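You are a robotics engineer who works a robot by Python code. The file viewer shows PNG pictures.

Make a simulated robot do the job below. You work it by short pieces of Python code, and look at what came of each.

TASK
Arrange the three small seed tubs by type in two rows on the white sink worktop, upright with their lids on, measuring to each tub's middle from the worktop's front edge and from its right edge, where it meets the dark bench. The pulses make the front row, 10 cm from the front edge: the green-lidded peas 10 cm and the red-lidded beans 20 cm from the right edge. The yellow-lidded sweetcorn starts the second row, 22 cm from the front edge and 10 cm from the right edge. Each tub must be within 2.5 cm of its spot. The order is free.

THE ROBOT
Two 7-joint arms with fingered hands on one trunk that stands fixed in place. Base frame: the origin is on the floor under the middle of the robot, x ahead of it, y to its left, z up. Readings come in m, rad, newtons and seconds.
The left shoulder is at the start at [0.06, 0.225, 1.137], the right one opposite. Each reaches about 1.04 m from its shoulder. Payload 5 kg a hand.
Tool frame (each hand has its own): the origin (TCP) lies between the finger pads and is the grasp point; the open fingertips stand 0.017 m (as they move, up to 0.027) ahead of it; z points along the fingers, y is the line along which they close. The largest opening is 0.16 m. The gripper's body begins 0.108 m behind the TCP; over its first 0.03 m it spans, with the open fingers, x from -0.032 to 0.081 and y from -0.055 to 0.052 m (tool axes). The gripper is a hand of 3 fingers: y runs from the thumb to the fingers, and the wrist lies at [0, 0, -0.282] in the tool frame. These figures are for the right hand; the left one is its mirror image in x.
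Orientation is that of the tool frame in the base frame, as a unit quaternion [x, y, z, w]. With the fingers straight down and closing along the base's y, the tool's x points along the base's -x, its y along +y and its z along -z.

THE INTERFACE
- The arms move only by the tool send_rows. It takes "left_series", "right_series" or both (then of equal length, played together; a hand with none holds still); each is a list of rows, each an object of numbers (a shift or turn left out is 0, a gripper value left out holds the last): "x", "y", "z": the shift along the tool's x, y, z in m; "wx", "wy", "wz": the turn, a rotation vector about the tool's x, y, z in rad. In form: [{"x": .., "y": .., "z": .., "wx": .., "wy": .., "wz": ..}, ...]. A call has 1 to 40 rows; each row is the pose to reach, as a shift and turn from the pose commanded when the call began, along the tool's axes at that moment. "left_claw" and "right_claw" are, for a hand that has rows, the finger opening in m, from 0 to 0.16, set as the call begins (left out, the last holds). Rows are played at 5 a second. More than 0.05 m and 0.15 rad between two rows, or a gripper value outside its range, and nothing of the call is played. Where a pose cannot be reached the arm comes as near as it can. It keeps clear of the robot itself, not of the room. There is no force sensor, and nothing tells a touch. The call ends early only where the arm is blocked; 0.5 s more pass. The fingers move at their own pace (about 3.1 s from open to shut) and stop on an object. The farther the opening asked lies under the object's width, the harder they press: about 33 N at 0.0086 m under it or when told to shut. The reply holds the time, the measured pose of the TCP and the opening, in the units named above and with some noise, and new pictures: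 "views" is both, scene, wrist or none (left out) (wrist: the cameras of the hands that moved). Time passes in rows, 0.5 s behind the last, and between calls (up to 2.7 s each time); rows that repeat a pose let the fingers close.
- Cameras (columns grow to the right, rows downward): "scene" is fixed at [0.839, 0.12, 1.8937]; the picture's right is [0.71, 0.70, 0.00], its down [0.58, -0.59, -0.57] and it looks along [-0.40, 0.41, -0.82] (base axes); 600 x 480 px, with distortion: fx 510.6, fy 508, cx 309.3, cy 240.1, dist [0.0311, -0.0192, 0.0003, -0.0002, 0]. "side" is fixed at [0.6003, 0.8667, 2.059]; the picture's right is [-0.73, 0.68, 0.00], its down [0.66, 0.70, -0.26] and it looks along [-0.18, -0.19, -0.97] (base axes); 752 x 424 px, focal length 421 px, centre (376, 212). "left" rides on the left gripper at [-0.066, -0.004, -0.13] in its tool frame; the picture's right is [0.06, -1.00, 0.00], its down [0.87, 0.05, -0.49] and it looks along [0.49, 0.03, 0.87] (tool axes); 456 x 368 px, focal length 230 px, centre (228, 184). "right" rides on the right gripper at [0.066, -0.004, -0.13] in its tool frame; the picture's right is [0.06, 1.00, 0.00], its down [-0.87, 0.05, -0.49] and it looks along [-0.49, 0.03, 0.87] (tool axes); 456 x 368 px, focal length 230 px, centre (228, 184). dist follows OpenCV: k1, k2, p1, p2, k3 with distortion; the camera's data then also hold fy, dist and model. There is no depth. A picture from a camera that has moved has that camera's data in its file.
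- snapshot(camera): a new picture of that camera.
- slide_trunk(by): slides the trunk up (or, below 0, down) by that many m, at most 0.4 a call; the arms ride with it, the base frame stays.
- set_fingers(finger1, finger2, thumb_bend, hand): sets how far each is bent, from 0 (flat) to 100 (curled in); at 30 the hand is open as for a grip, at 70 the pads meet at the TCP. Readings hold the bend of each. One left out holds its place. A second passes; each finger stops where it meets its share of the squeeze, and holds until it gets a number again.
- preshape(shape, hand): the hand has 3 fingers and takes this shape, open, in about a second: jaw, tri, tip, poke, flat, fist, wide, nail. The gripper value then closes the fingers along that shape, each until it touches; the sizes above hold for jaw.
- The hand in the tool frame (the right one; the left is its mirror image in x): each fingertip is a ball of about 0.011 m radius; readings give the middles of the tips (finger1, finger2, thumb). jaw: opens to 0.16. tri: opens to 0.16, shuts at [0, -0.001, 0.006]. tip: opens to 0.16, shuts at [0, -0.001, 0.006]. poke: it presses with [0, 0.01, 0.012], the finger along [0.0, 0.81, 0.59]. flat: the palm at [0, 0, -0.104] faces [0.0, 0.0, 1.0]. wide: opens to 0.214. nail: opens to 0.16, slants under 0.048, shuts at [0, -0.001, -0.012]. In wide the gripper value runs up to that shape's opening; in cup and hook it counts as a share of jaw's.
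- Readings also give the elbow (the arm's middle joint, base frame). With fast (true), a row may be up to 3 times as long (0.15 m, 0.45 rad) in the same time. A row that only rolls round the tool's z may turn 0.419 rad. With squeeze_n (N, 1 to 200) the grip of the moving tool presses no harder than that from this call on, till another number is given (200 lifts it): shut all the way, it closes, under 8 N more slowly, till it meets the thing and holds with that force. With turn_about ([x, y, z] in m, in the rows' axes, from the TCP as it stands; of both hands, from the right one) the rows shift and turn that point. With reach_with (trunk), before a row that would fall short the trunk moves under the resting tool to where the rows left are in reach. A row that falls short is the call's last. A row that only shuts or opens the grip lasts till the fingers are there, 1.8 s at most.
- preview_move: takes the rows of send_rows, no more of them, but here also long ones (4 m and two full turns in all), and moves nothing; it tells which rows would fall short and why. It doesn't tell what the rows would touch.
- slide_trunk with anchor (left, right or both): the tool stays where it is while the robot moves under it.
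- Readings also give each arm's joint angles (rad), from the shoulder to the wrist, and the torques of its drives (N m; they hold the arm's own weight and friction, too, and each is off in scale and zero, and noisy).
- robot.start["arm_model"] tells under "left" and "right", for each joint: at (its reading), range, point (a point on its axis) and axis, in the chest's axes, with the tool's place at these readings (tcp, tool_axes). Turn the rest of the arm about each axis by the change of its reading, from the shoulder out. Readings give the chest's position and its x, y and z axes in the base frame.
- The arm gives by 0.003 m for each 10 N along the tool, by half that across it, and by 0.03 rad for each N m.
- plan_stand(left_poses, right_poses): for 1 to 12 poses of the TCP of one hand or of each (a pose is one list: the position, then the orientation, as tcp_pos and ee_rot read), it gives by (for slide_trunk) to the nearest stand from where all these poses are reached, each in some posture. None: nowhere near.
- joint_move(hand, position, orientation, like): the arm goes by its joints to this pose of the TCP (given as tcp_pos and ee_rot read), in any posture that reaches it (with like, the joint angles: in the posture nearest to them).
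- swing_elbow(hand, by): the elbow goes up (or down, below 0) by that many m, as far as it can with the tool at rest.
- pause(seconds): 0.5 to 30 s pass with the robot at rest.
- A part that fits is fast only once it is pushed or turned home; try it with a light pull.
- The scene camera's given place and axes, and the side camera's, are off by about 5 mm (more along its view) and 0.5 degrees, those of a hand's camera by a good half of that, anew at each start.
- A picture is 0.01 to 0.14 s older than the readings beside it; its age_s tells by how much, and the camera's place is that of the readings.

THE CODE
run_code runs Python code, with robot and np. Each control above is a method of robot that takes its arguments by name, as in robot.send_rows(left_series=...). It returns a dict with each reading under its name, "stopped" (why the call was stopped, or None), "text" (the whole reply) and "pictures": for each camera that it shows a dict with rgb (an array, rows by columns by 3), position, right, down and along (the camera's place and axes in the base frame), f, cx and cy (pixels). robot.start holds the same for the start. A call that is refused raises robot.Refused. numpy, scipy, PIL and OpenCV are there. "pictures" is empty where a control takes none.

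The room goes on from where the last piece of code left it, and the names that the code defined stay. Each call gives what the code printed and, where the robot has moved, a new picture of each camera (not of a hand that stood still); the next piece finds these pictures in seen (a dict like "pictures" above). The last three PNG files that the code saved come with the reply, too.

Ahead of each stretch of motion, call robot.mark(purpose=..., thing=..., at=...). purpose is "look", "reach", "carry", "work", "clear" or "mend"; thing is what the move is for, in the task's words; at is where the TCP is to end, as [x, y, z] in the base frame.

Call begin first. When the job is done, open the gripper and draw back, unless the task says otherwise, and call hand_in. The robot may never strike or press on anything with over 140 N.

Request:
begin()

```text
The code runs in /workdir/runs/start0.
t: 0.0
left_tcp_pos: [0.264, 0.367, 1.2385]
left_ee_rot: [0.0, 1.0, 0.0, 0.0]
left_gripper_width: 0.1601
left_shape: jaw
left_bend: [30.0, 30.0, 30.0]
left_fingertips: [[-0.0149, 0.0902, 0.006], [0.0149, 0.091, 0.0054], [-0.0006, -0.092, 0.005]]
left_joint angles: [0.365, -0.504, 0.253, 2.075, -0.813, 1.822, 0.867]
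left_joint torques: [-0.13, -2.27, 1.91, -6.28, -0.02, -0.04, -0.03]
left_elbow: [-0.0871, 0.2884, 1.5071]
right_tcp_pos: [0.4428, 0.0754, 1.2282]
right_ee_rot: [0.0, 1.0, 0.0, 0.0]
right_gripper_width: 0.1602
right_shape: jaw
right_bend: [30.0, 30.0, 30.0]
right_fingertips: [[0.0149, 0.0897, 0.0073], [-0.0158, 0.0903, 0.0079], [-0.0004, -0.0915, 0.0047]]
right_joint angles: [-0.977, 0.443, -0.262, 1.517, -0.661, 1.709, -1.328]
right_joint torques: [-5.43, -15.26, 2.14, -10.86, -0.24, 0.06, -0.04]
right_elbow: [0.1841, -0.1897, 1.5206]
trunk travel left (down, up): [-0.525, 0.065]
chest position: [0.0007, 0.016, 1.1385]
chest axes: [[1.0, 0.0003, -0.0003], [-0.0003, 0.9999, -0.0143], [0.0003, 0.0143, 0.9999]]
at 0 s; pictures: scene, right, left, side
```

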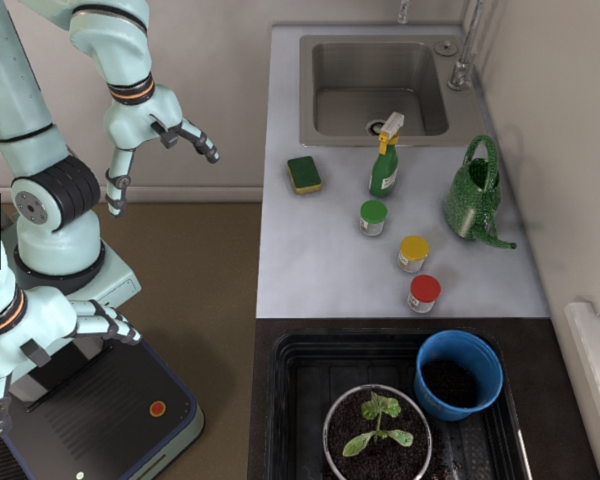

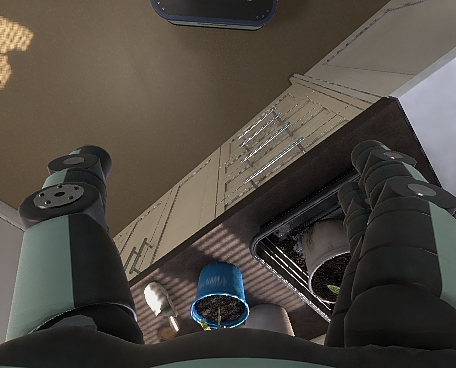

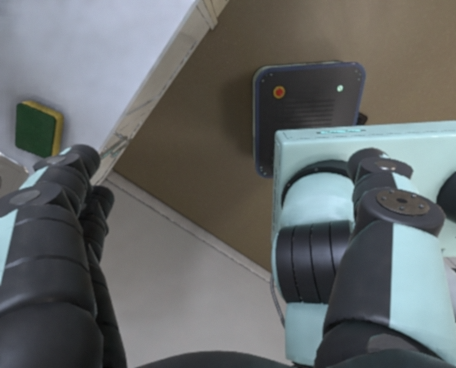

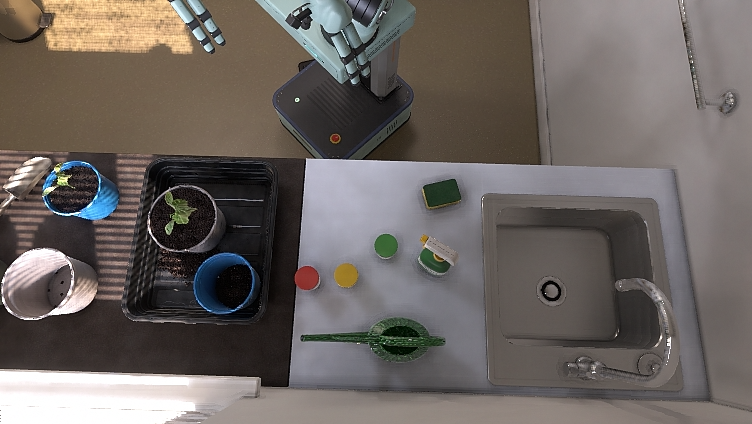

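```python
import numpy as np, cv2
from PIL import Image
S=robot.start
print(S.keys())
for k,p in S['pictures'].items():
    print(k,{a:(b if a!='rgb' else b.shape) for a,b in p.items()})
print(S['arm_model'])
for k in ['scene','side']:
    im=Image.fromarray(S['pictures'][k]['rgb']); im.resize((im.width*2,im.height*2),Image.LANCZOS).save(k+'_0.png')
```

```text
dict_keys(['stopped', 'text', 't', 'left_tcp_pos', 'left_ee_rot', 'left_gripper_width', 'left_shape', 'left_bend', 'left_fingertips', 'left_joint angles', 'left_joint torques', 'left_elbow', 'right_tcp_pos', 'right_ee_rot', 'right_gripper_width', 'right_shape', 'right_bend', 'right_fingertips', 'right_joint angles', 'right_joint torques', 'right_elbow', 'trunk travel left (down, up)', 'chest position', 'chest axes', 'pictures', 'arm_model'])
scene {'position': array([0.839 , 0.12  , 1.8937]), 'right': array([0.7132, 0.7009, 0.    ]), 'down': array([ 0.576 , -0.5861, -0.5699]), 'along': array([-0.3994,  0.4064, -0.8217]), 'f': 510.6, 'cx': 309.3, 'cy': 240.1, 'fy': 508.0, 'dist': array([ 0.0311, -0.0192,  0.0003, -0.0002,  0.    ]), 'model': 'radial', 'age_s': 0.062, 'rgb': (480, 600, 3)}
right {'position': array([0.3786, 0.0699, 1.3563]), 'right': array([-0.0611,  0.9981, -0.0014]), 'down': array([0.8697, 0.054 , 0.4907]), 'along': array([ 0.4898,  0.0288, -0.8714]), 'f': 229.8, 'cx': 228.0, 'cy': 184.0, 'age_s': 0.035, 'rgb': (368, 456, 3)}
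left {'position': array([0.329 , 0.3618, 1.3687]), 'right': array([-0.0624, -0.998 , -0.0019]), 'down': array([-0.8688,  0.0533,  0.4923]), 'along': array([-0.4912,  0.0324, -0.8704]), 'f': 229.8, 'cx': 228.0, 'cy': 184.0, 'age_s': 0.049, 'rgb': (368, 456, 3)}
side {'position': array([0.6003, 0.8667, 2.059 ]), 'right': array([-0.729 ,  0.6845,  0.    ]), 'down': array([ 0.6614,  0.7043, -0.2579]), 'along': array([-0.1765, -0.188 , -0.9662]), 'f': 421.4, 'cx': 376.0, 'cy': 212.0, 'age_s': 0.083, 'rgb': (424, 752, 3)}
{'left': {'at': [0.36495, -0.50457, 0.2522, 2.07537, -0.8135, 1.82177, 0.86708], 'range': [[-2.25147, 2.25147], [-1.46608, 2.05949], [-2.56563, 2.56563], [0.03491, 2.56563], [-2.86234, 2.86234], [-2.86234, 2.86234], [-3.00197, 3.00197]], 'point': [[0.0597, 0.1523, -0.1601], [0.0596, 0.2086, 0.0011], [0.0052, 0.2237, 0.1075], [-0.0876, 0.2675, 0.3722], [0.0255, 0.2909, 0.4034], [0.2632, 0.3225, 0.389], [0.2632, 0.3246, 0.319]], 'axis': [[-0.0003, 0.3295, 0.9442], [-0.3569, 0.882, -0.3079], [0.4518, -0.1255, -0.8833], [-0.1415, 0.9674, -0.2099], [-0.9895, -0.1317, 0.0599], [-0.56, 0.6456, 0.5192], [-0.0002, -0.0293, 0.9996]], 'slides': [False, False, False, False, False, False, False], 'tcp': [0.2633, 0.3308, 0.1074], 'tool_axes': [[-1.0, 0.0006, -0.0002], [0.0006, 0.9996, 0.0293], [0.0002, 0.0293, -0.9996]]}, 'right': {'at': [-0.97756, 0.44314, -0.2618, 1.51617, -0.66113, 1.7092, -1.3275], 'range': [[-2.25147, 2.25147], [-1.46608, 2.05949], [-2.56563, 2.56563], [0.03491, 2.56563], [-2.86234, 2.86234], [-2.86234, 2.86234], [-3.00197, 3.00197]], 'point': [[0.0597, -0.1802, -0.1649], [0.0596, -0.241, -0.0053], [0.0885, -0.2398, 0.1117], [0.1831, -0.2101, 0.3776], [0.2717, -0.1334, 0.4013], [0.4434, 0.0319, 0.3708], [0.4434, 0.0339, 0.3008]], 'axis': [[0.0003, 0.3563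, -0.9344], [-0.8292, 0.5224, 0.1989], [0.2394, 0.0103, 0.9709], [-0.6702, 0.7253, 0.1576], [0.7145, 0.6879, -0.1273], [-0.2074, 0.8543, -0.4766], [0.0004, 0.0279, -0.9996]], 'slides': [False, False, False, False, False, False, False], 'tcp': [0.4435, 0.0398, 0.0891], 'tool_axes': [[-1.0, 0.0011, -0.0004], [0.0011, 0.9996, 0.0279], [0.0004, 0.0279, -0.9996]]}}
at 0 s; pictures: scene_0.png, side_0.png
```

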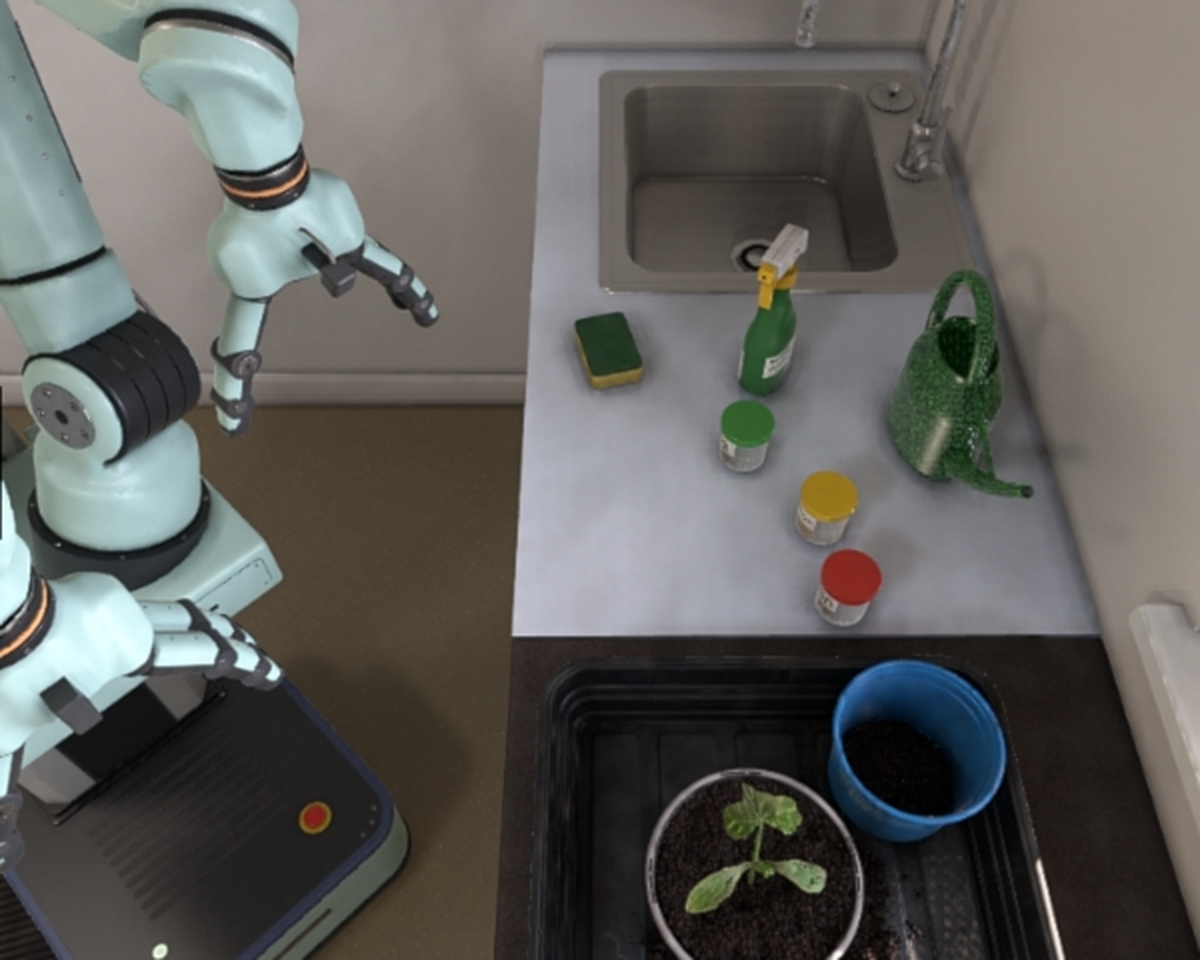

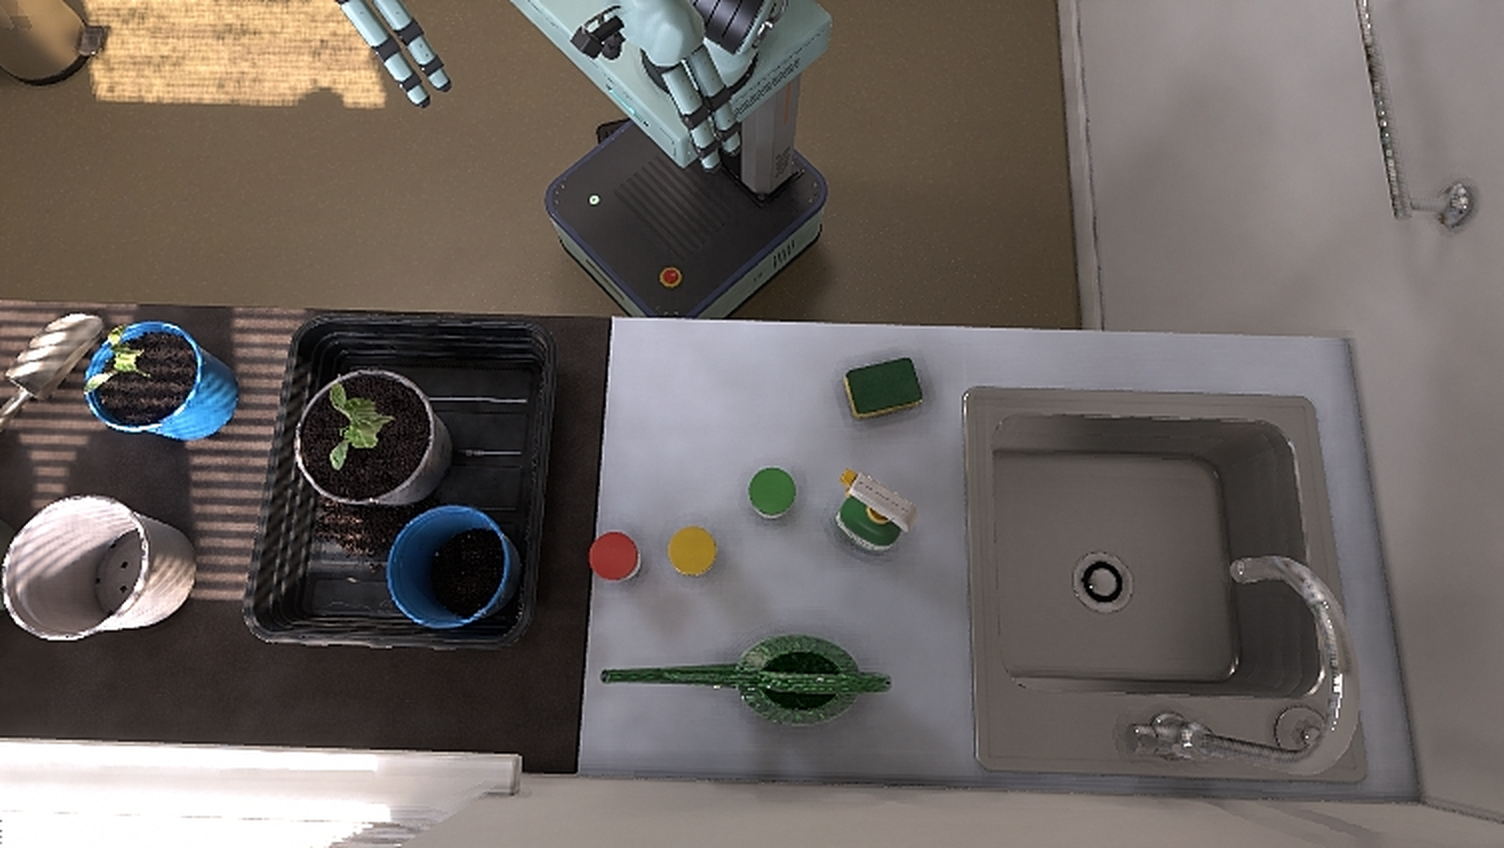

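```python
def ray(p,u,v):
    if 'dist' in p:
        K=np.array([[p['f'],0,p['cx']],[0,p['fy'],p['cy']],[0,0,1]])
        x,y=cv2.undistortPoints(np.array([[[u,v]]],float),K,np.array(p['dist']))[0,0]
    else:
        x=(u-p['cx'])/p['f'];y=(v-p['cy'])/p['f']
    d=x*np.array(p['right'])+y*np.array(p['down'])+np.array(p['along'])
    return np.array(p['position']),d/np.linalg.norm(d)
def proj(p,X):
    X=np.atleast_2d(X)-p['position']
    c=np.stack([X@p['right'],X@p['down'],X@p['along']],1)
    x=c[:,0]/c[:,2];y=c[:,1]/c[:,2]
    if 'dist' in p:
        k1,k2,p1,p2,k3=p['dist'];r2=x*x+y*y;g=1+k1*r2+k2*r2**2+k3*r2**3
        x,y=x*g+2*p1*x*y+p2*(r2+2*x*x),y*g+p1*(r2+2*y*y)+2*p2*x*y
    return np.stack([p['f']*x+p['cx'],p.get('fy',p['f'])*y+p['cy']],1)
def onz(p,u,v,z):
    o,d=ray(p,u,v);return o+d*(z-o[2])/d[2]
def tri(rs):
    A=np.zeros((3,3));b=np.zeros(3)
    for o,d in rs:
        M=np.eye(3)-np.outer(d,d);A+=M;b+=M@o
    X=np.linalg.solve(A,b)
    return X,[np.linalg.norm((np.eye(3)-np.outer(d,d))@(X-o)) for o,d in rs]
def avg(cam,n=6):
    ims=[robot.snapshot(camera=cam)['pictures'][cam] for _ in range(n)]
    p=dict(ims[-1]);p['rgb']=np.mean([i['rgb'].astype(float) for i in ims],0).round().astype(np.uint8);return p
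sc=avg('scene');sd=avg('side')
def crop(p,box,s,name,grid=10):
    from PIL import ImageDraw
    im=Image.fromarray(p['rgb']).crop(box).resize(((box[2]-box[0])*s,(box[3]-box[1])*s),Image.BICUBIC)
    d=ImageDraw.Draw(im)
    if grid:
      for x in range((box[0]//grid+1)*grid,box[2],grid):
        X=(x+.5-box[0])*s; d.line([(X,0),(X,6)],fill=(255,255,0)); d.text((X-8,7),str(x),fill=(255,255,0))
      for y in range((box[1]//grid+1)*grid,box[3],grid):
        Y=(y+.5-box[1])*s; d.line([(0,Y),(6,Y)],fill=(255,255,0)); d.text((8,Y-5),str(y),fill=(255,255,0))
    im.save(name)
crop(sc,(340,180,460,330),7,'a.png');crop(sd,(280,215,470,305),7,'b.png')
```

```text
at 0 s; pictures: a.png, b.png
```

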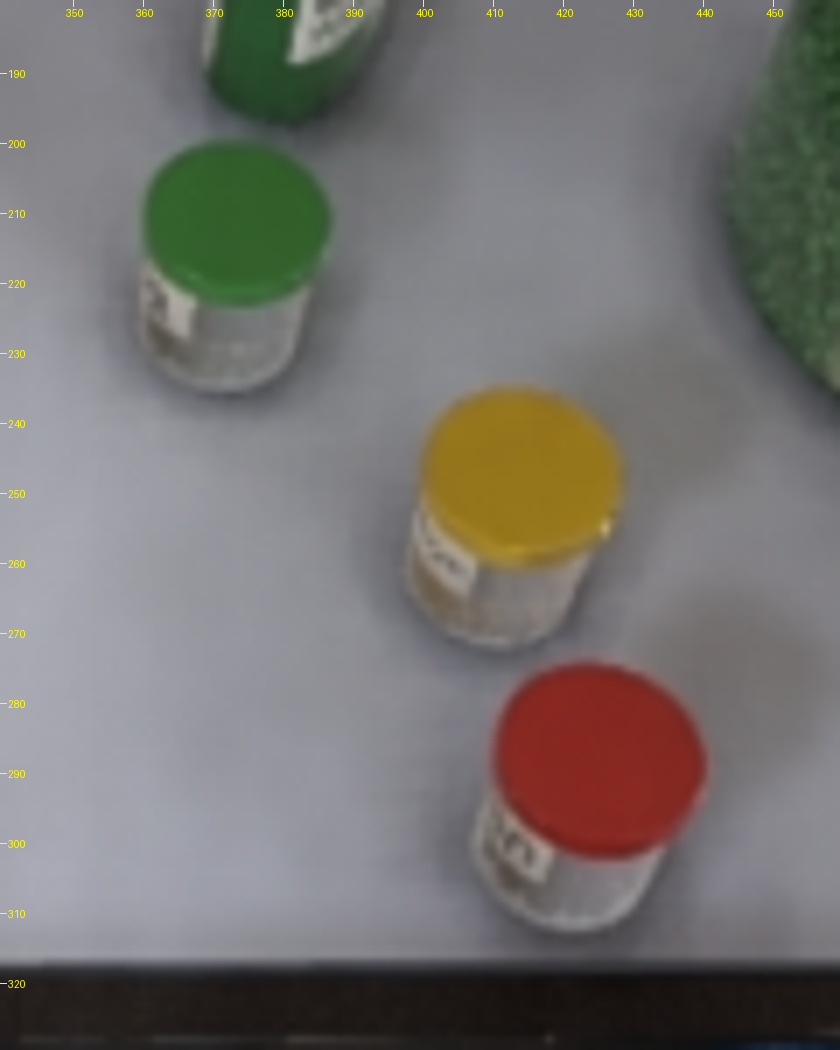

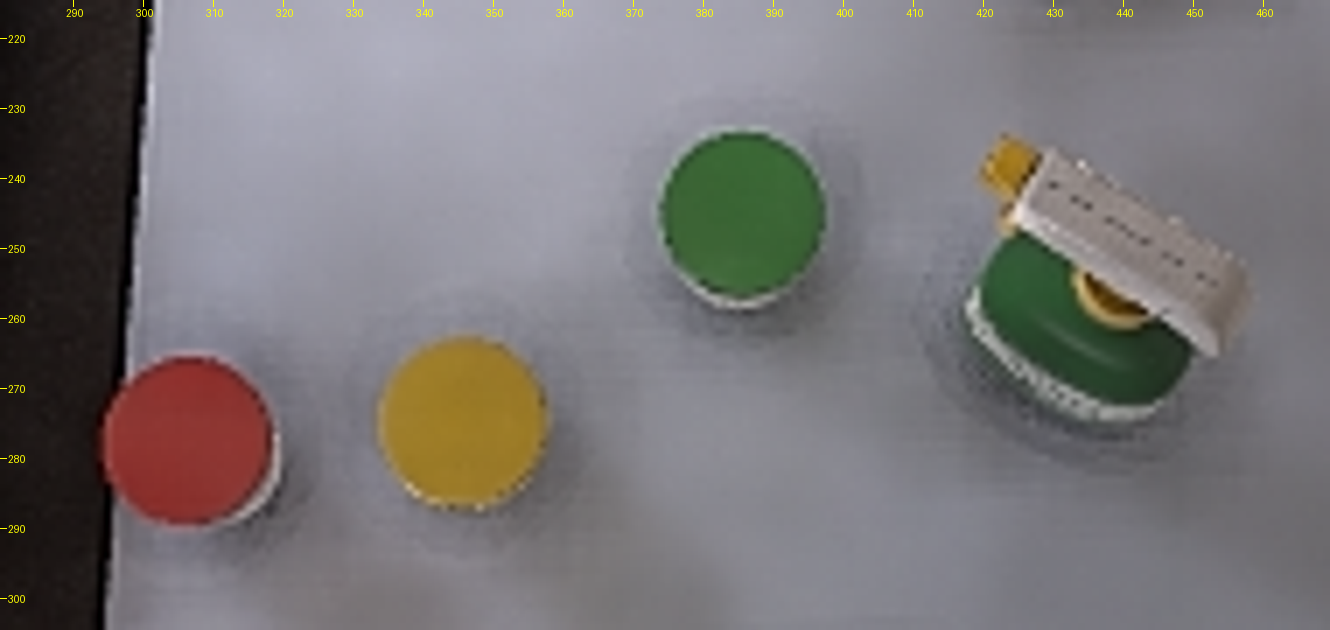

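```python
crop(sc,(235,295,285,340),12,'a.png',5);crop(sd,(280,140,330,185),12,'b.png',5)
lid_sc={'g':(373.2,210.3),'y':(413.8,246.4),'r':(424.9,286.9)}
lid_sd={'g':(385.3,245.0),'y':(345.5,274.7),'r':(306.1,277.5)}
for k in 'gyr':
    print(k,tri([ray(sc,*lid_sc[k]),ray(sd,*lid_sd[k])]))
print('corner',tri([ray(sc,256,317.5),ray(sd,305,158.5)]))
print('back corner',tri([ray(sc,550,317.5),ray(sd,289,386)]))
print('far corner',tri([ray(sc,272,25),ray(sd,675,169)]))
print('sink1',tri([ray(sc,300,145),ray(sd,482,194)]))
print('sink2',tri([ray(sc,300,35),ray(sd,657,198)]))
print('spout',tri([ray(sc,514,246),ray(sd,302,338)]))
print('can handle top',tri([ray(sc,483,137),ray(sd,405,341)]))
print('spray nozzle',tri([ray(sc,383,136),ray(sd,424,238)]))
print('spray back',tri([ray(sc,398,114),ray(sd,454,257)]))
print('sponge',tri([ray(sc,304,171),ray(sd,441,193)]))
print('blue pot',tri([ray(sc,459,370),ray(sd,225,283)]))
print('plant pot',tri([ray(sc,377,438),ray(sd,183,218)]))
```

```text
g (array([0.44221634, 0.73608141, 0.97593427]), [np.float64(0.0036834172604688986), np.float64(0.003683417260468981)])
y (array([0.56943823, 0.72222602, 0.97520306]), [np.float64(0.0037448139343169286), np.float64(0.0037448139343170435)])
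r (array([0.64769641, 0.65849531, 0.97437742]), [np.float64(0.0037013670112819503), np.float64(0.003701367011281729)])
corner (array([0.42784657, 0.38388062, 0.9162653 ]), [np.float64(0.004240914777510795), np.float64(0.004240914777510915)])
back corner (array([0.86454953, 0.82479915, 0.90424268]), [np.float64(0.0017755989757590445), np.float64(0.0017755989757592947)])
far corner (array([-0.33672104,  1.1432107 ,  0.90566704]), [np.float64(0.002427750866396239), np.float64(0.002427750866396002)])
sink1 (array([0.13084737, 0.81010128, 0.91374828]), [np.float64(0.004076482042956709), np.float64(0.0040764820429567)])
sink2 (array([-0.22037924,  1.15864234,  0.91541677]), [np.float64(0.002772717089596226), np.float64(0.002772717089596553)])
spout (array([0.73649095, 0.77599542, 1.09486438]), [np.float64(0.0018155585261220668), np.float64(0.0018155585261221087)])
can handle top (array([0.56504539, 0.92643079, 1.15120253]), [np.float64(0.015141752972296385), np.float64(0.01514175297229627)])
spray nozzle (array([0.39051169, 0.80268749, 1.12673176]), [np.float64(0.0022482569417595277), np.float64(0.002248256941759429)])
spray back (array([0.3711998 , 0.87857089, 1.12708252]), [np.float64(0.00339506446426169), np.float64(0.0033950644642617434)])
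sponge (array([0.22405268, 0.73174104, 0.94378273]), [np.float64(0.0039059034377436834), np.float64(0.003905903437743663)])
blue pot (array([0.80081781, 0.54068042, 1.01476901]), [np.float64(0.002430097152713441), np.float64(0.0024300971527135553)])
plant pot (array([0.77406825, 0.3454501 , 1.03216304]), [np.float64(0.002969229515563338), np.float64(0.002969229515563444)])
at 0 s; pictures: a.png, b.png
```

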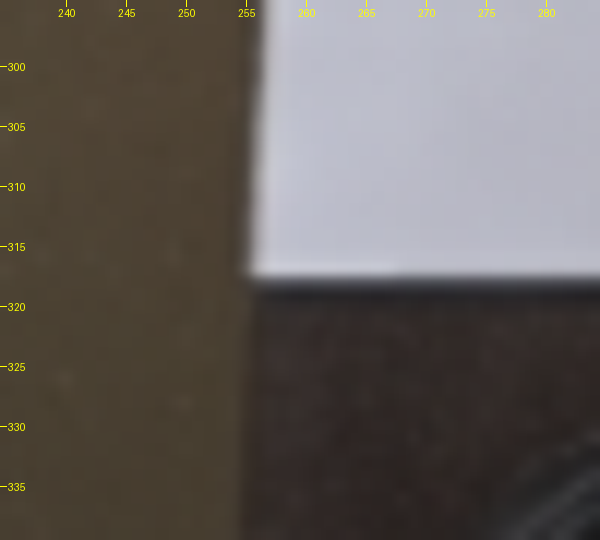

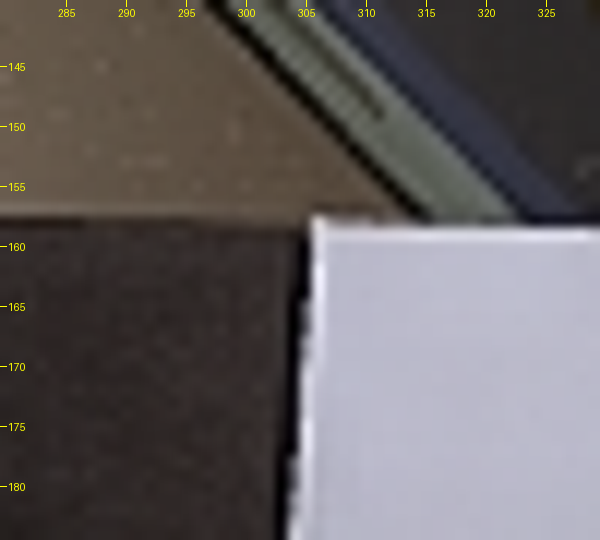

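```python
from scipy.spatial.transform import Rotation as Rot
from PIL import ImageDraw
def tips(r,h):
    R=Rot.from_quat(r[h+'_ee_rot']);return np.array(r[h+'_tcp_pos'])+R.apply(np.array(r[h+'_fingertips']))
def overlay(p,box,s,name,pts=(),lines=(),rad=None):
    im=Image.fromarray(p['rgb']).crop(box).resize(((box[2]-box[0])*s,(box[3]-box[1])*s),Image.BICUBIC)
    d=ImageDraw.Draw(im)
    f=lambda q:((q[0]+.5-box[0])*s,(q[1]+.5-box[1])*s)
    for X in pts:
        x,y=f(proj(p,X)[0]); r=3 if rad is None else rad*p['f']/((X-p['position'])@p['along'])*s
        d.ellipse([x-r,y-r,x+r,y+r],outline=(255,0,255))
    for L in lines:
        d.line([f(q) for q in proj(p,L)],fill=(0,255,255))
    im.save(name)
T=np.vstack([tips(S,'left'),tips(S,'right')])
overlay(sc,(0,110,240,440),4,'a.png',T,rad=0.011)
overlay(sd,(160,0,400,100),6,'b.png',T,rad=0.011)
# edges
def edge_pts(p,a,b,n=25,w=4):
    g=p['rgb'].astype(float).mean(2);from scipy.ndimage import map_coordinates
    a=np.array(a,float);b=np.array(b,float);t=(b-a)/np.linalg.norm(b-a);nn=np.array([-t[1],t[0]]);out=[]
    for s in np.linspace(0,1,n):
        c=a+s*(b-a);ss=np.arange(-w,w+.01,.1)
        pr=np.mean([map_coordinates(g,[(c[1]+k*t[1]+ss*nn[1]),(c[0]+k*t[0]+ss*nn[0])],order=1) for k in (-1,0,1)],0)
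        gr=np.abs(np.gradient(pr));m=gr>0.5*gr.max()
        out.append(c+nn*(ss[m]*gr[m]).sum()/gr[m].sum())
    return np.array(out)
E={'sc_front':(sc,edge_pts(sc,(256,312),(265,140))),'sc_right':(sc,edge_pts(sc,(262,317.5),(540,317.5))),
   'sd_front':(sd,edge_pts(sd,(372,160),(530,164.5))),'sd_right':(sd,edge_pts(sd,(305,163),(298.5,255)))}
for z in (0.905,0.91,0.915):
  L={}
  for k,(p,e) in E.items():
    P=np.array([onz(p,*q,z) for q in e])[:,:2];m=P.mean(0);d=np.linalg.svd(P-m)[2][0];L[k]=(m,d)
  for c in('sc','sd'):
    (m1,d1),(m2,d2)=L[c+'_front'],L[c+'_right'];t=np.linalg.solve(np.c_[d1,-d2],m2-m1)
    print(z,c,(m1+t[0]*d1).round(4),np.degrees(np.arctan2(d1[1],d1[0]))%180,np.degrees(np.arctan2(d2[1],d2[0]))%180)
```

```text
0.905 sc [0.4181 0.3844] 134.99214700944455 44.73654372821408
0.905 sd [0.4273 0.3811] 135.01935232800304 45.17852772351719
0.91 sc [0.4202 0.3831] 134.99214700944452 44.73654372821408
0.91 sd [0.4281 0.3832] 135.01935232800304 45.17852772351719
0.915 sc [0.4223 0.3818] 134.99214700944458 44.73654372821408
0.915 sd [0.4288 0.3853] 135.01935232800304 45.17852772351719
at 0 s; pictures: a.png, b.png
```

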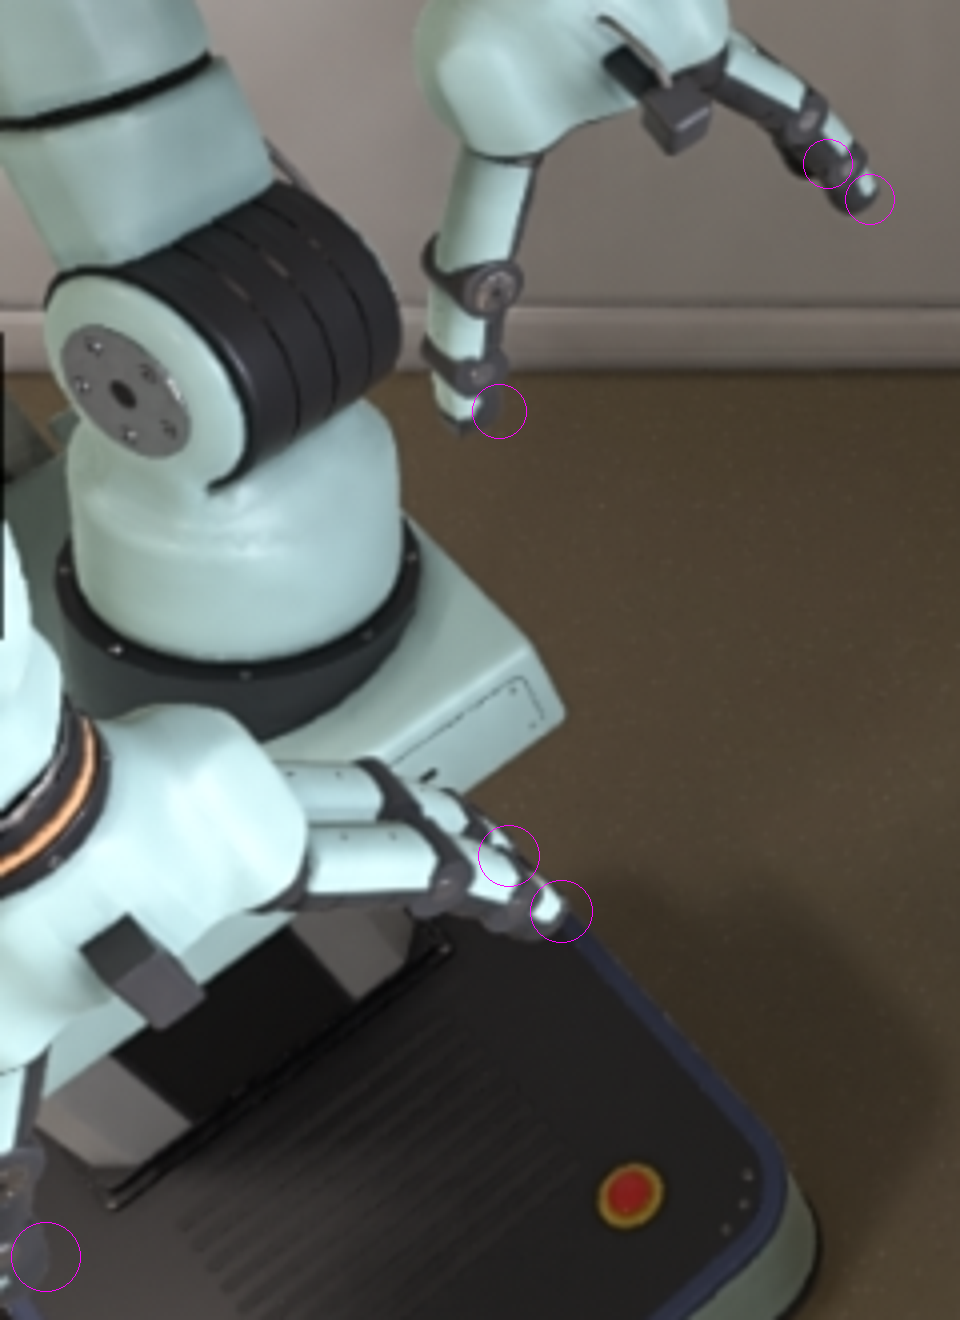

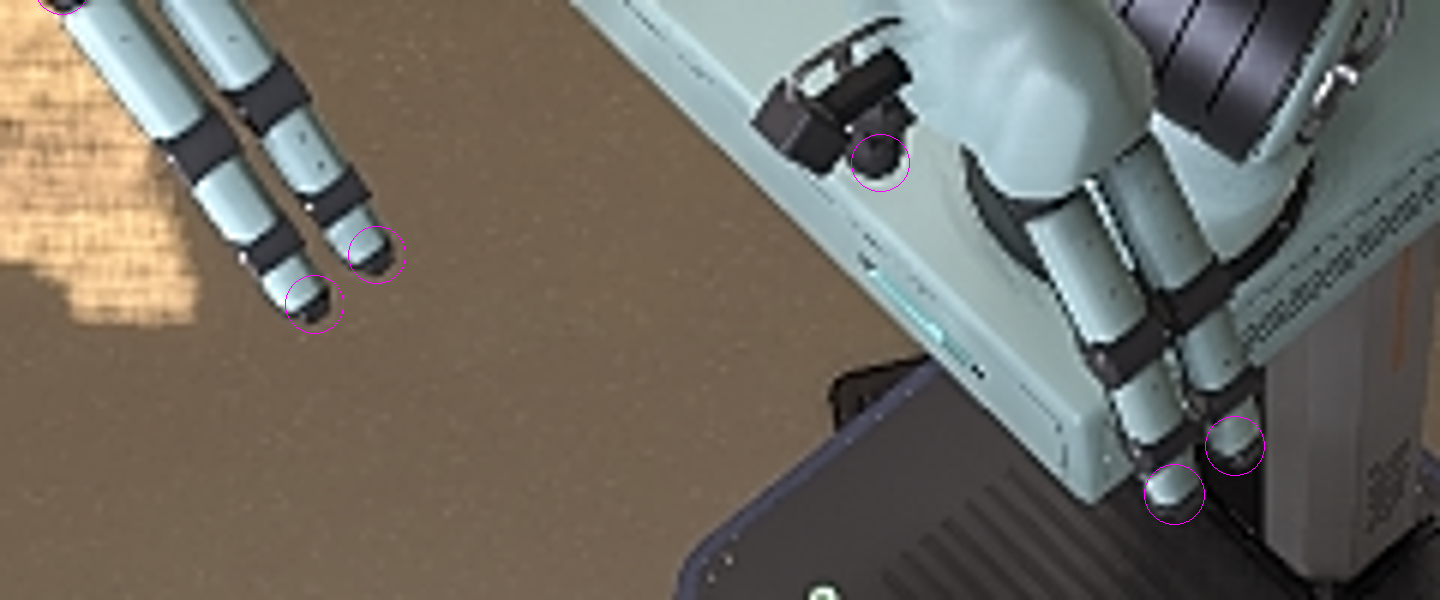

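```python
def fixsc(p):
    q=dict(p);q['cx']=309.3-3.8;return q
scf=fixsc(sc)
for k in 'gyr':
    print(k,tri([ray(scf,*lid_sc[k]),ray(sd,*lid_sd[k])]))
print('corner',tri([ray(scf,255.2,317.5),ray(sd,305.4,158.0)]))
C=np.array([0.4285,0.385,0.0]);U=np.array([1,1,0])/2**.5;V=np.array([-1,1,0])/2**.5;Z=np.array([0,0,1.])
W=lambda u,v,z:C+u*U+v*V+z*Z
uv=lambda X:np.array([(X-C)@U,(X-C)@V,X[2]])
lid={k:tri([ray(scf,*lid_sc[k]),ray(sd,*lid_sd[k])])[0] for k in 'gyr'}
for k in lid:print(k,uv(lid[k]))
print('nozzle',uv(onz(sd,420,238,1.125)),uv(onz(sd,425,246,1.13)),'bottle',uv(onz(sd,418,258,1.0)))
R0=Rot.from_quat([0,1,0,0])
def ori(yaw,tilt=0,side=0):
    # yaw about z; tilt: fingers lean toward +u; side: fingers lean toward +v
    return Rot.from_rotvec(-V*np.radians(tilt))*Rot.from_rotvec(U*np.radians(side))*Rot.from_euler('z',yaw,degrees=True)*R0
cmdP=np.array(S['left_tcp_pos']);cmdR=Rot.from_quat(S['left_ee_rot'])
def rows(poses):
    out=[]
    for P,R in poses:
        d=cmdR.inv().apply(P-cmdP);w=(cmdR.inv()*R).as_rotvec()
        out.append(dict(zip(['x','y','z','wx','wy','wz'],map(float,[*d,*w]))))
    return out
goal={'g':(0.10,0.10),'r':(0.10,0.20),'y':(0.22,0.10)}
Rg=ori(-45)
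print(Rg.as_matrix().round(3), ori(-45,10).apply([0,0,1]), ori(-45,0,10).apply([0,0,1]))
ps=[]
for k in 'gyr':
    a=uv(lid[k]);ps+=[(W(a[0],a[1],1.05),Rg),(W(a[0],a[1],0.955),Rg),(W(a[0],a[1],1.05),Rg),(W(*goal[k],1.05),Rg),(W(*goal[k],0.955),Rg),(W(*goal[k],1.05),Rg)]
r=robot.preview_move(left_series=rows(ps));print(r['text'])
```

```text
g (array([0.44656223, 0.73805387, 0.98067691]), [np.float64(0.00018657646536767447), np.float64(0.0001865764653677266)])
y (array([0.57302957, 0.72404226, 0.97959891]), [np.float64(5.995533851043041e-05), np.float64(5.995533851037562e-05)])
r (array([0.65079793, 0.66041238, 0.97857994]), [np.float64(0.00021976266572426825), np.float64(0.00021976266572420675)])
corner (array([0.42984084, 0.38646729, 0.91913805]), [np.float64(0.0005568410130062144), np.float64(0.0005568410130061199)])
g [0.26241871 0.23687486 0.98067691]
y [0.34193692 0.13754124 0.97959891]
r [0.35193434 0.03755759 0.97857994]
nozzle [0.27051931 0.31242765 1.125     ] [0.28939431 0.32317217 1.13      ] bottle [0.29652569 0.32009272 1.        ]
[[-0.707  0.707  0.   ]
 [ 0.707  0.707  0.   ]
 [ 0.     0.    -1.   ]] [ 0.1227878   0.1227878  -0.98480775] [-0.1227878   0.1227878  -0.98480775]
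every row is in reach
left fingertips at the last pose, as now bent (base frame): [[0.432, 0.649, 1.044], [0.411, 0.67, 1.044], [0.292, 0.53, 1.044]]
at 0 s; pictures: scene, side
```

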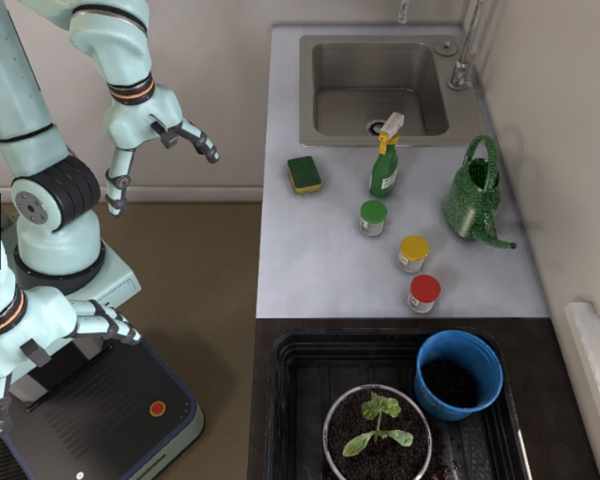

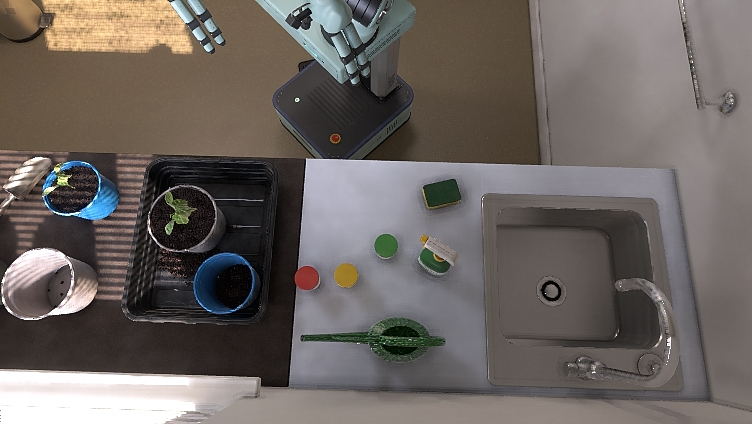

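```python
from scipy.spatial.transform import Slerp
def bez(pts,t):
    pts=[np.array(p,float) for p in pts]
    while len(pts)>1: pts=[a*(1-t)+b*t for a,b in zip(pts[:-1],pts[1:])]
    return pts[0]
def path(curve,R1=None,step=0.038,rot_end=0.8,nmin=3):
    curve=np.array(curve);s=np.r_[0,np.cumsum(np.linalg.norm(np.diff(curve,axis=0),axis=1))];L=s[-1]
    n=max(nmin,int(np.ceil(L*np.pi/2/step)));R1=cmdR if R1 is None else R1
    sl=Slerp([0,1],Rot.concatenate([cmdR,R1]));out=[]
    for i in range(1,n+1):
        f=(1-np.cos(np.pi*i/n))/2
        out.append((np.array([np.interp(f*L,s,curve[:,j]) for j in range(3)]),sl(min(1,f/rot_end))))
    return out
def B(*pts): return [bez(pts,t) for t in np.linspace(0,1,60)]
def go(poses,**kw):
    global cmdP,cmdR,last
    r=robot.send_rows(left_series=rows(poses),**kw);last=r
    if r['stopped'] is None: cmdP,cmdR=np.array(poses[-1][0]),poses[-1][1]
    print('stopped',r['stopped'],'t',r['t'],'uv',uv(np.array(r['left_tcp_pos'])).round(4),'want',uv(poses[-1][0]).round(4),'w',r['left_gripper_width'],
      'roterr',np.degrees((Rot.from_quat(r['left_ee_rot'])*poses[-1][1].inv()).as_rotvec()).round(2))
    print(' tips',r['left_fingertips'],'bend',r['left_bend'],'elbow',r['left_elbow'],'trunk',r['trunk travel left (down, up)'])
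    return r
g=uv(lid['g']);H=W(g[0],g[1]-0.002,1.035)
robot.mark(purpose='reach',thing='green-lidded peas tub',at=list(map(float,W(g[0],g[1],0.958))))
ps=path(B(cmdP,W(0.10,0.17,1.21),W(g[0]-0.02,g[1]-0.02,1.13),H),Rg,step=0.045)
print(len(ps))
r=go(ps,left_claw=0.10)
print(r['text'])
```

```text
17
stopped None t 4.7 uv [0.2611 0.2356 1.0363] want [0.2624 0.2349 1.035 ] w 0.0998 roterr [ 0.04  0.11 -0.03]
 tips [[-0.0158, 0.0603, 0.0072], [0.0148, 0.0596, 0.006], [0.0008, -0.0631, 0.005]] bend [45.0, 45.0, 45.0] elbow [0.2162, 0.4635, 1.4242] trunk [-0.525, 0.065]
t: 4.7
left_tcp_pos: [0.4465, 0.7362, 1.0363]
left_ee_rot: [0.383, 0.924, 0.0, -0.001]
left_gripper_width: 0.0998
left_shape: jaw
left_bend: [45.0, 45.0, 45.0]
left_fingertips: [[-0.0158, 0.0603, 0.0072], [0.0148, 0.0596, 0.006], [0.0008, -0.0631, 0.005]]
left_joint angles: [0.634, 0.424, -0.248, 1.281, -0.546, 1.391, -0.419]
left_joint torques: [-4.44, -24.11, 1.09, -6.15, -0.03, -0.21, 0.0]
left_elbow: [0.2162, 0.4635, 1.4242]
right_tcp_pos: [0.4426, 0.0751, 1.2281]
right_ee_rot: [0.0, 1.0, -0.001, 0.0]
right_gripper_width: 0.1602
right_shape: jaw
right_bend: [30.0, 30.0, 30.0]
right_fingertips: [[0.0149, 0.0897, 0.0073], [-0.0158, 0.0903, 0.0079], [-0.0004, -0.0915, 0.0047]]
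right_joint angles: [-0.976, 0.442, -0.262, 1.518, -0.661, 1.709, -1.328]
right_joint torques: [-5.65, -15.12, 2.21, -10.91, -0.2, 0.08, -0.01]
right_elbow: [0.1831, -0.19, 1.5209]
left joints allow a turn about the tool's z of: [2.618, -5.061]
trunk travel left (down, up): [-0.525, 0.065]
chest position: [0.0003, 0.0179, 1.1391]
chest axes: [[1.0, -0.0001, -0.0004], [0.0001, 0.9999, -0.015], [0.0004, 0.015, 0.9999]]
at 5 s; pictures: scene, left, side
```

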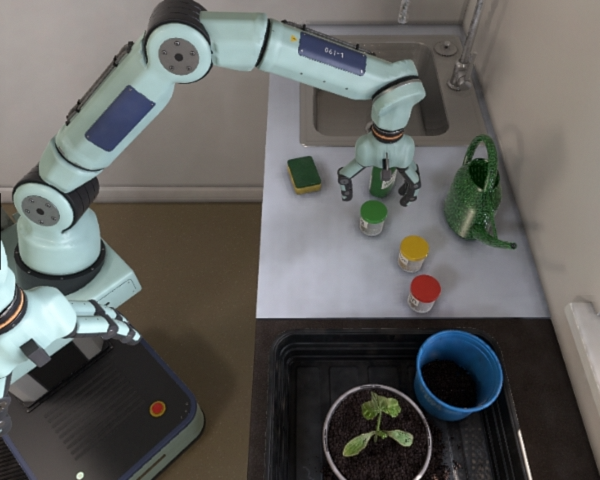

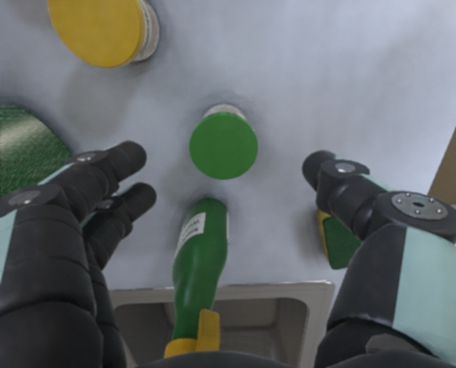

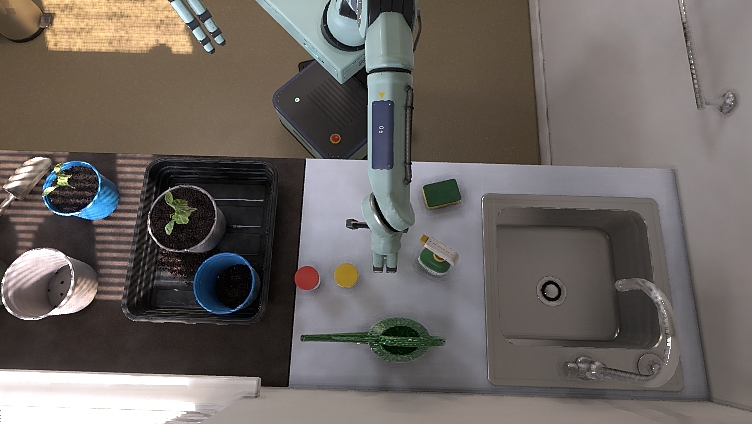

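```python
lw=avg('left',4)
def circ(c,rad,n=60): return np.array([c+rad*np.array([np.cos(a),np.sin(a),0]) for a in np.linspace(0,2*np.pi,n)])
def mask(p,k):
    h=cv2.cvtColor(p['rgb'],cv2.COLOR_RGB2HSV).astype(int);H,Sa,Va=h[...,0],h[...,1],h[...,2]
    m={'g':(H>45)&(H<75),'y':(H>15)&(H<32),'r':(H<8)|(H>172)}[k]&(Sa>95)&(Va>55)
    return m.astype(np.uint8)
def lidfit(p,k,guess,z):
    m=mask(p,k);n,lab=cv2.connectedComponents(m);q=proj(p,guess)[0].round().astype(int);m=(lab==lab[q[1],q[0]]).astype(np.uint8)
    m=cv2.resize(m*255,None,fx=4,fy=4,interpolation=cv2.INTER_LINEAR)>127
    c=max(cv2.findContours(m.astype(np.uint8),cv2.RETR_EXTERNAL,cv2.CHAIN_APPROX_NONE)[0],key=len)[:,0]
    c=(c+.5)/4-.5
    P=np.array([onz(p,*q,z) for q in c[::3]])[:,:2]
    A=np.c_[2*P,np.ones(len(P))];s=np.linalg.lstsq(A,(P**2).sum(1),rcond=None)[0]
    rad=np.sqrt(s[2]+s[0]**2+s[1]**2)
    return np.array([s[0],s[1],z]),rad,np.std(np.linalg.norm(P-s[:2],axis=1))
for z in (0.97,0.975,0.98,0.985):
    a=lidfit(lw,'g',lid['g'],z);b=lidfit(sd,'g',lid['g'],z)
    print(z,uv(a[0]).round(4),round(a[1],4),round(a[2],4),uv(b[0]).round(4),round(b[1],4))
overlay(lw,(30,0,380,260),4,'a.png',tips(last,'left'),[circ(lid['g'],0.0305),circ(lid['y'],0.0305),circ(lid['g']-[0,0,.063],0.027),circ(lid['y']-[0,0,.063],0.027)],rad=0.011)
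sc1=fixsc(avg('scene',3));sd1=avg('side',3)
overlay(sc1,(325,130,445,250),7,'b.png',tips(last,'left'),[circ(lid['g'],0.0305),circ(lid['g']-[0,0,.063],0.027)],rad=0.011)
print([uv(onz(lw,*q,0.917)) for q in [(455,131),(430,192)]])
```

```text
0.97 [0.2653 0.2431 0.97  ] 0.0302 0.0004 [0.26  0.238 0.97 ] 0.0285
0.975 [0.265  0.2413 0.975 ] 0.0294 0.0004 [0.261  0.2379 0.975 ] 0.0283
0.98 [0.2648 0.2394 0.98  ] 0.0286 0.0004 [0.2619 0.2378 0.98  ] 0.0282
0.985 [0.2646 0.2375 0.985 ] 0.0278 0.0003 [0.2628 0.2377 0.985 ] 0.0281
[array([0.01114909, 0.25914886, 0.917     ]), array([0.00946996, 0.33820109, 0.917     ])]
at 5 s; pictures: a.png, b.png
```

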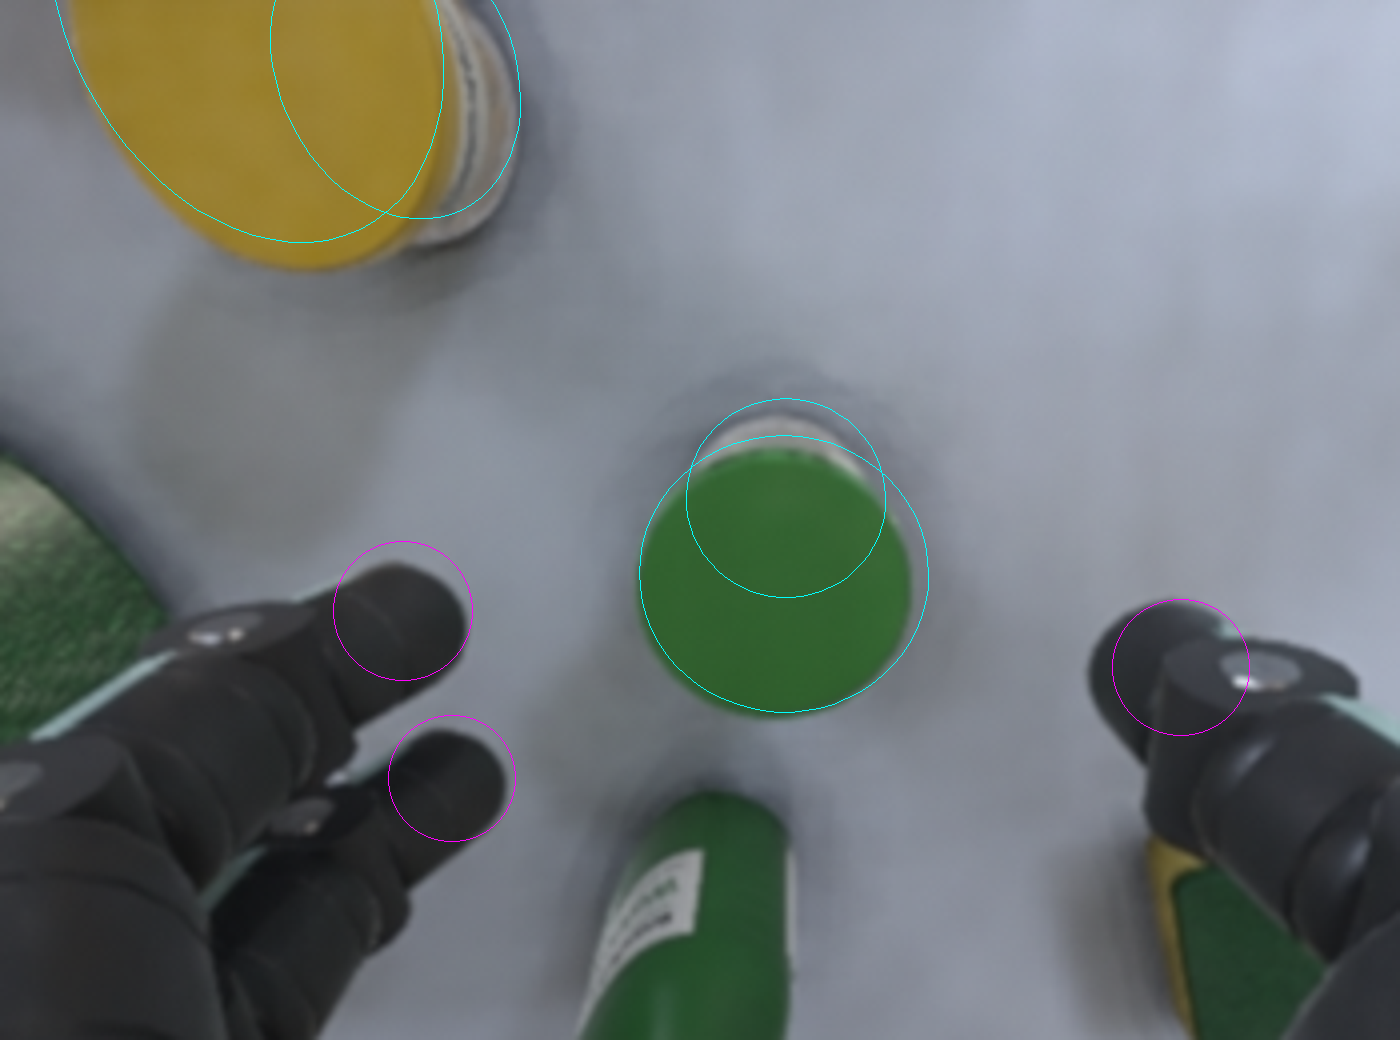

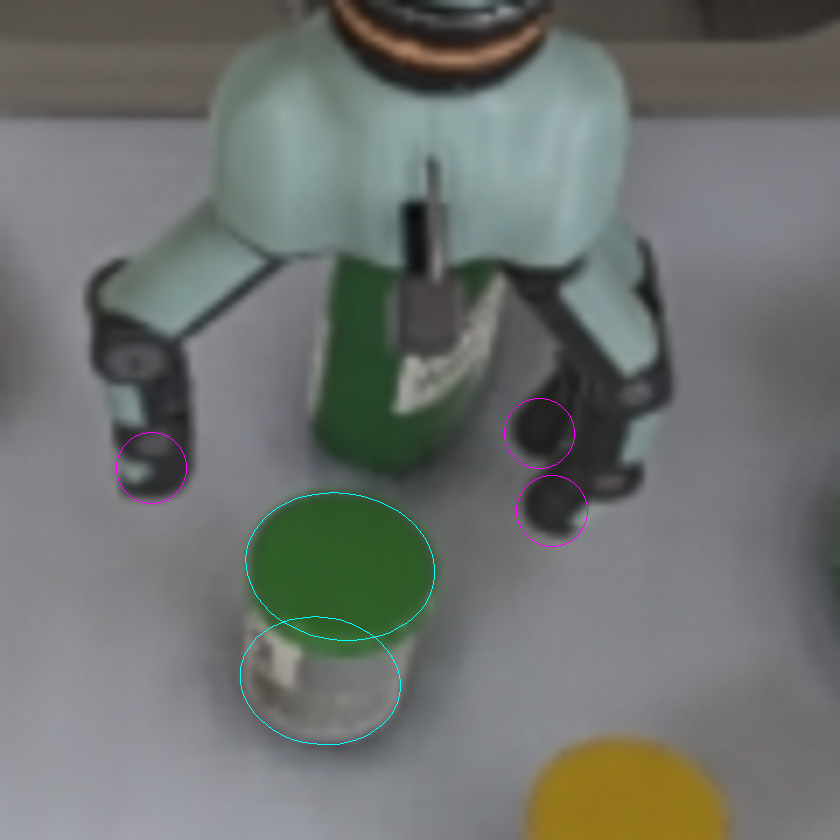

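```python
ZG=0.950
G=W(0.2635,0.238,ZG)
robot.mark(purpose='reach',thing='green-lidded peas tub',at=list(map(float,G)))
r=go(path(B(cmdP,G+[0,0,0.04],G),step=0.028),left_claw=0.088)
r=go([(cmdP,cmdR)],left_claw=0.0,squeeze_n=15)
```

```text
stopped None t 6.0 uv [0.2609 0.2368 0.9493] want [0.2635 0.238  0.95  ] w 0.0878 roterr [ 0.04  0.11 -0.03]
 tips [[-0.0153, 0.0542, 0.007], [0.0146, 0.054, 0.0073], [-0.0004, -0.0562, 0.0045]] bend [48.0, 48.0, 48.0] elbow [0.2349, 0.4799, 1.3941] trunk [-0.525, 0.065]
stopped None t 8.1 uv [0.2609 0.2369 0.9494] want [0.2635 0.238  0.95  ] w 0.0456 roterr [-0.11  0.04  0.08]
 tips [[-0.0147, 0.0328, 0.0064], [0.0154, 0.0342, 0.0062], [-0.0005, -0.0348, 0.0056]] bend [59.0, 58.0, 58.0] elbow [0.2327, 0.4813, 1.3977] trunk [-0.525, 0.065]
at 8 s; pictures: scene, left, side
```

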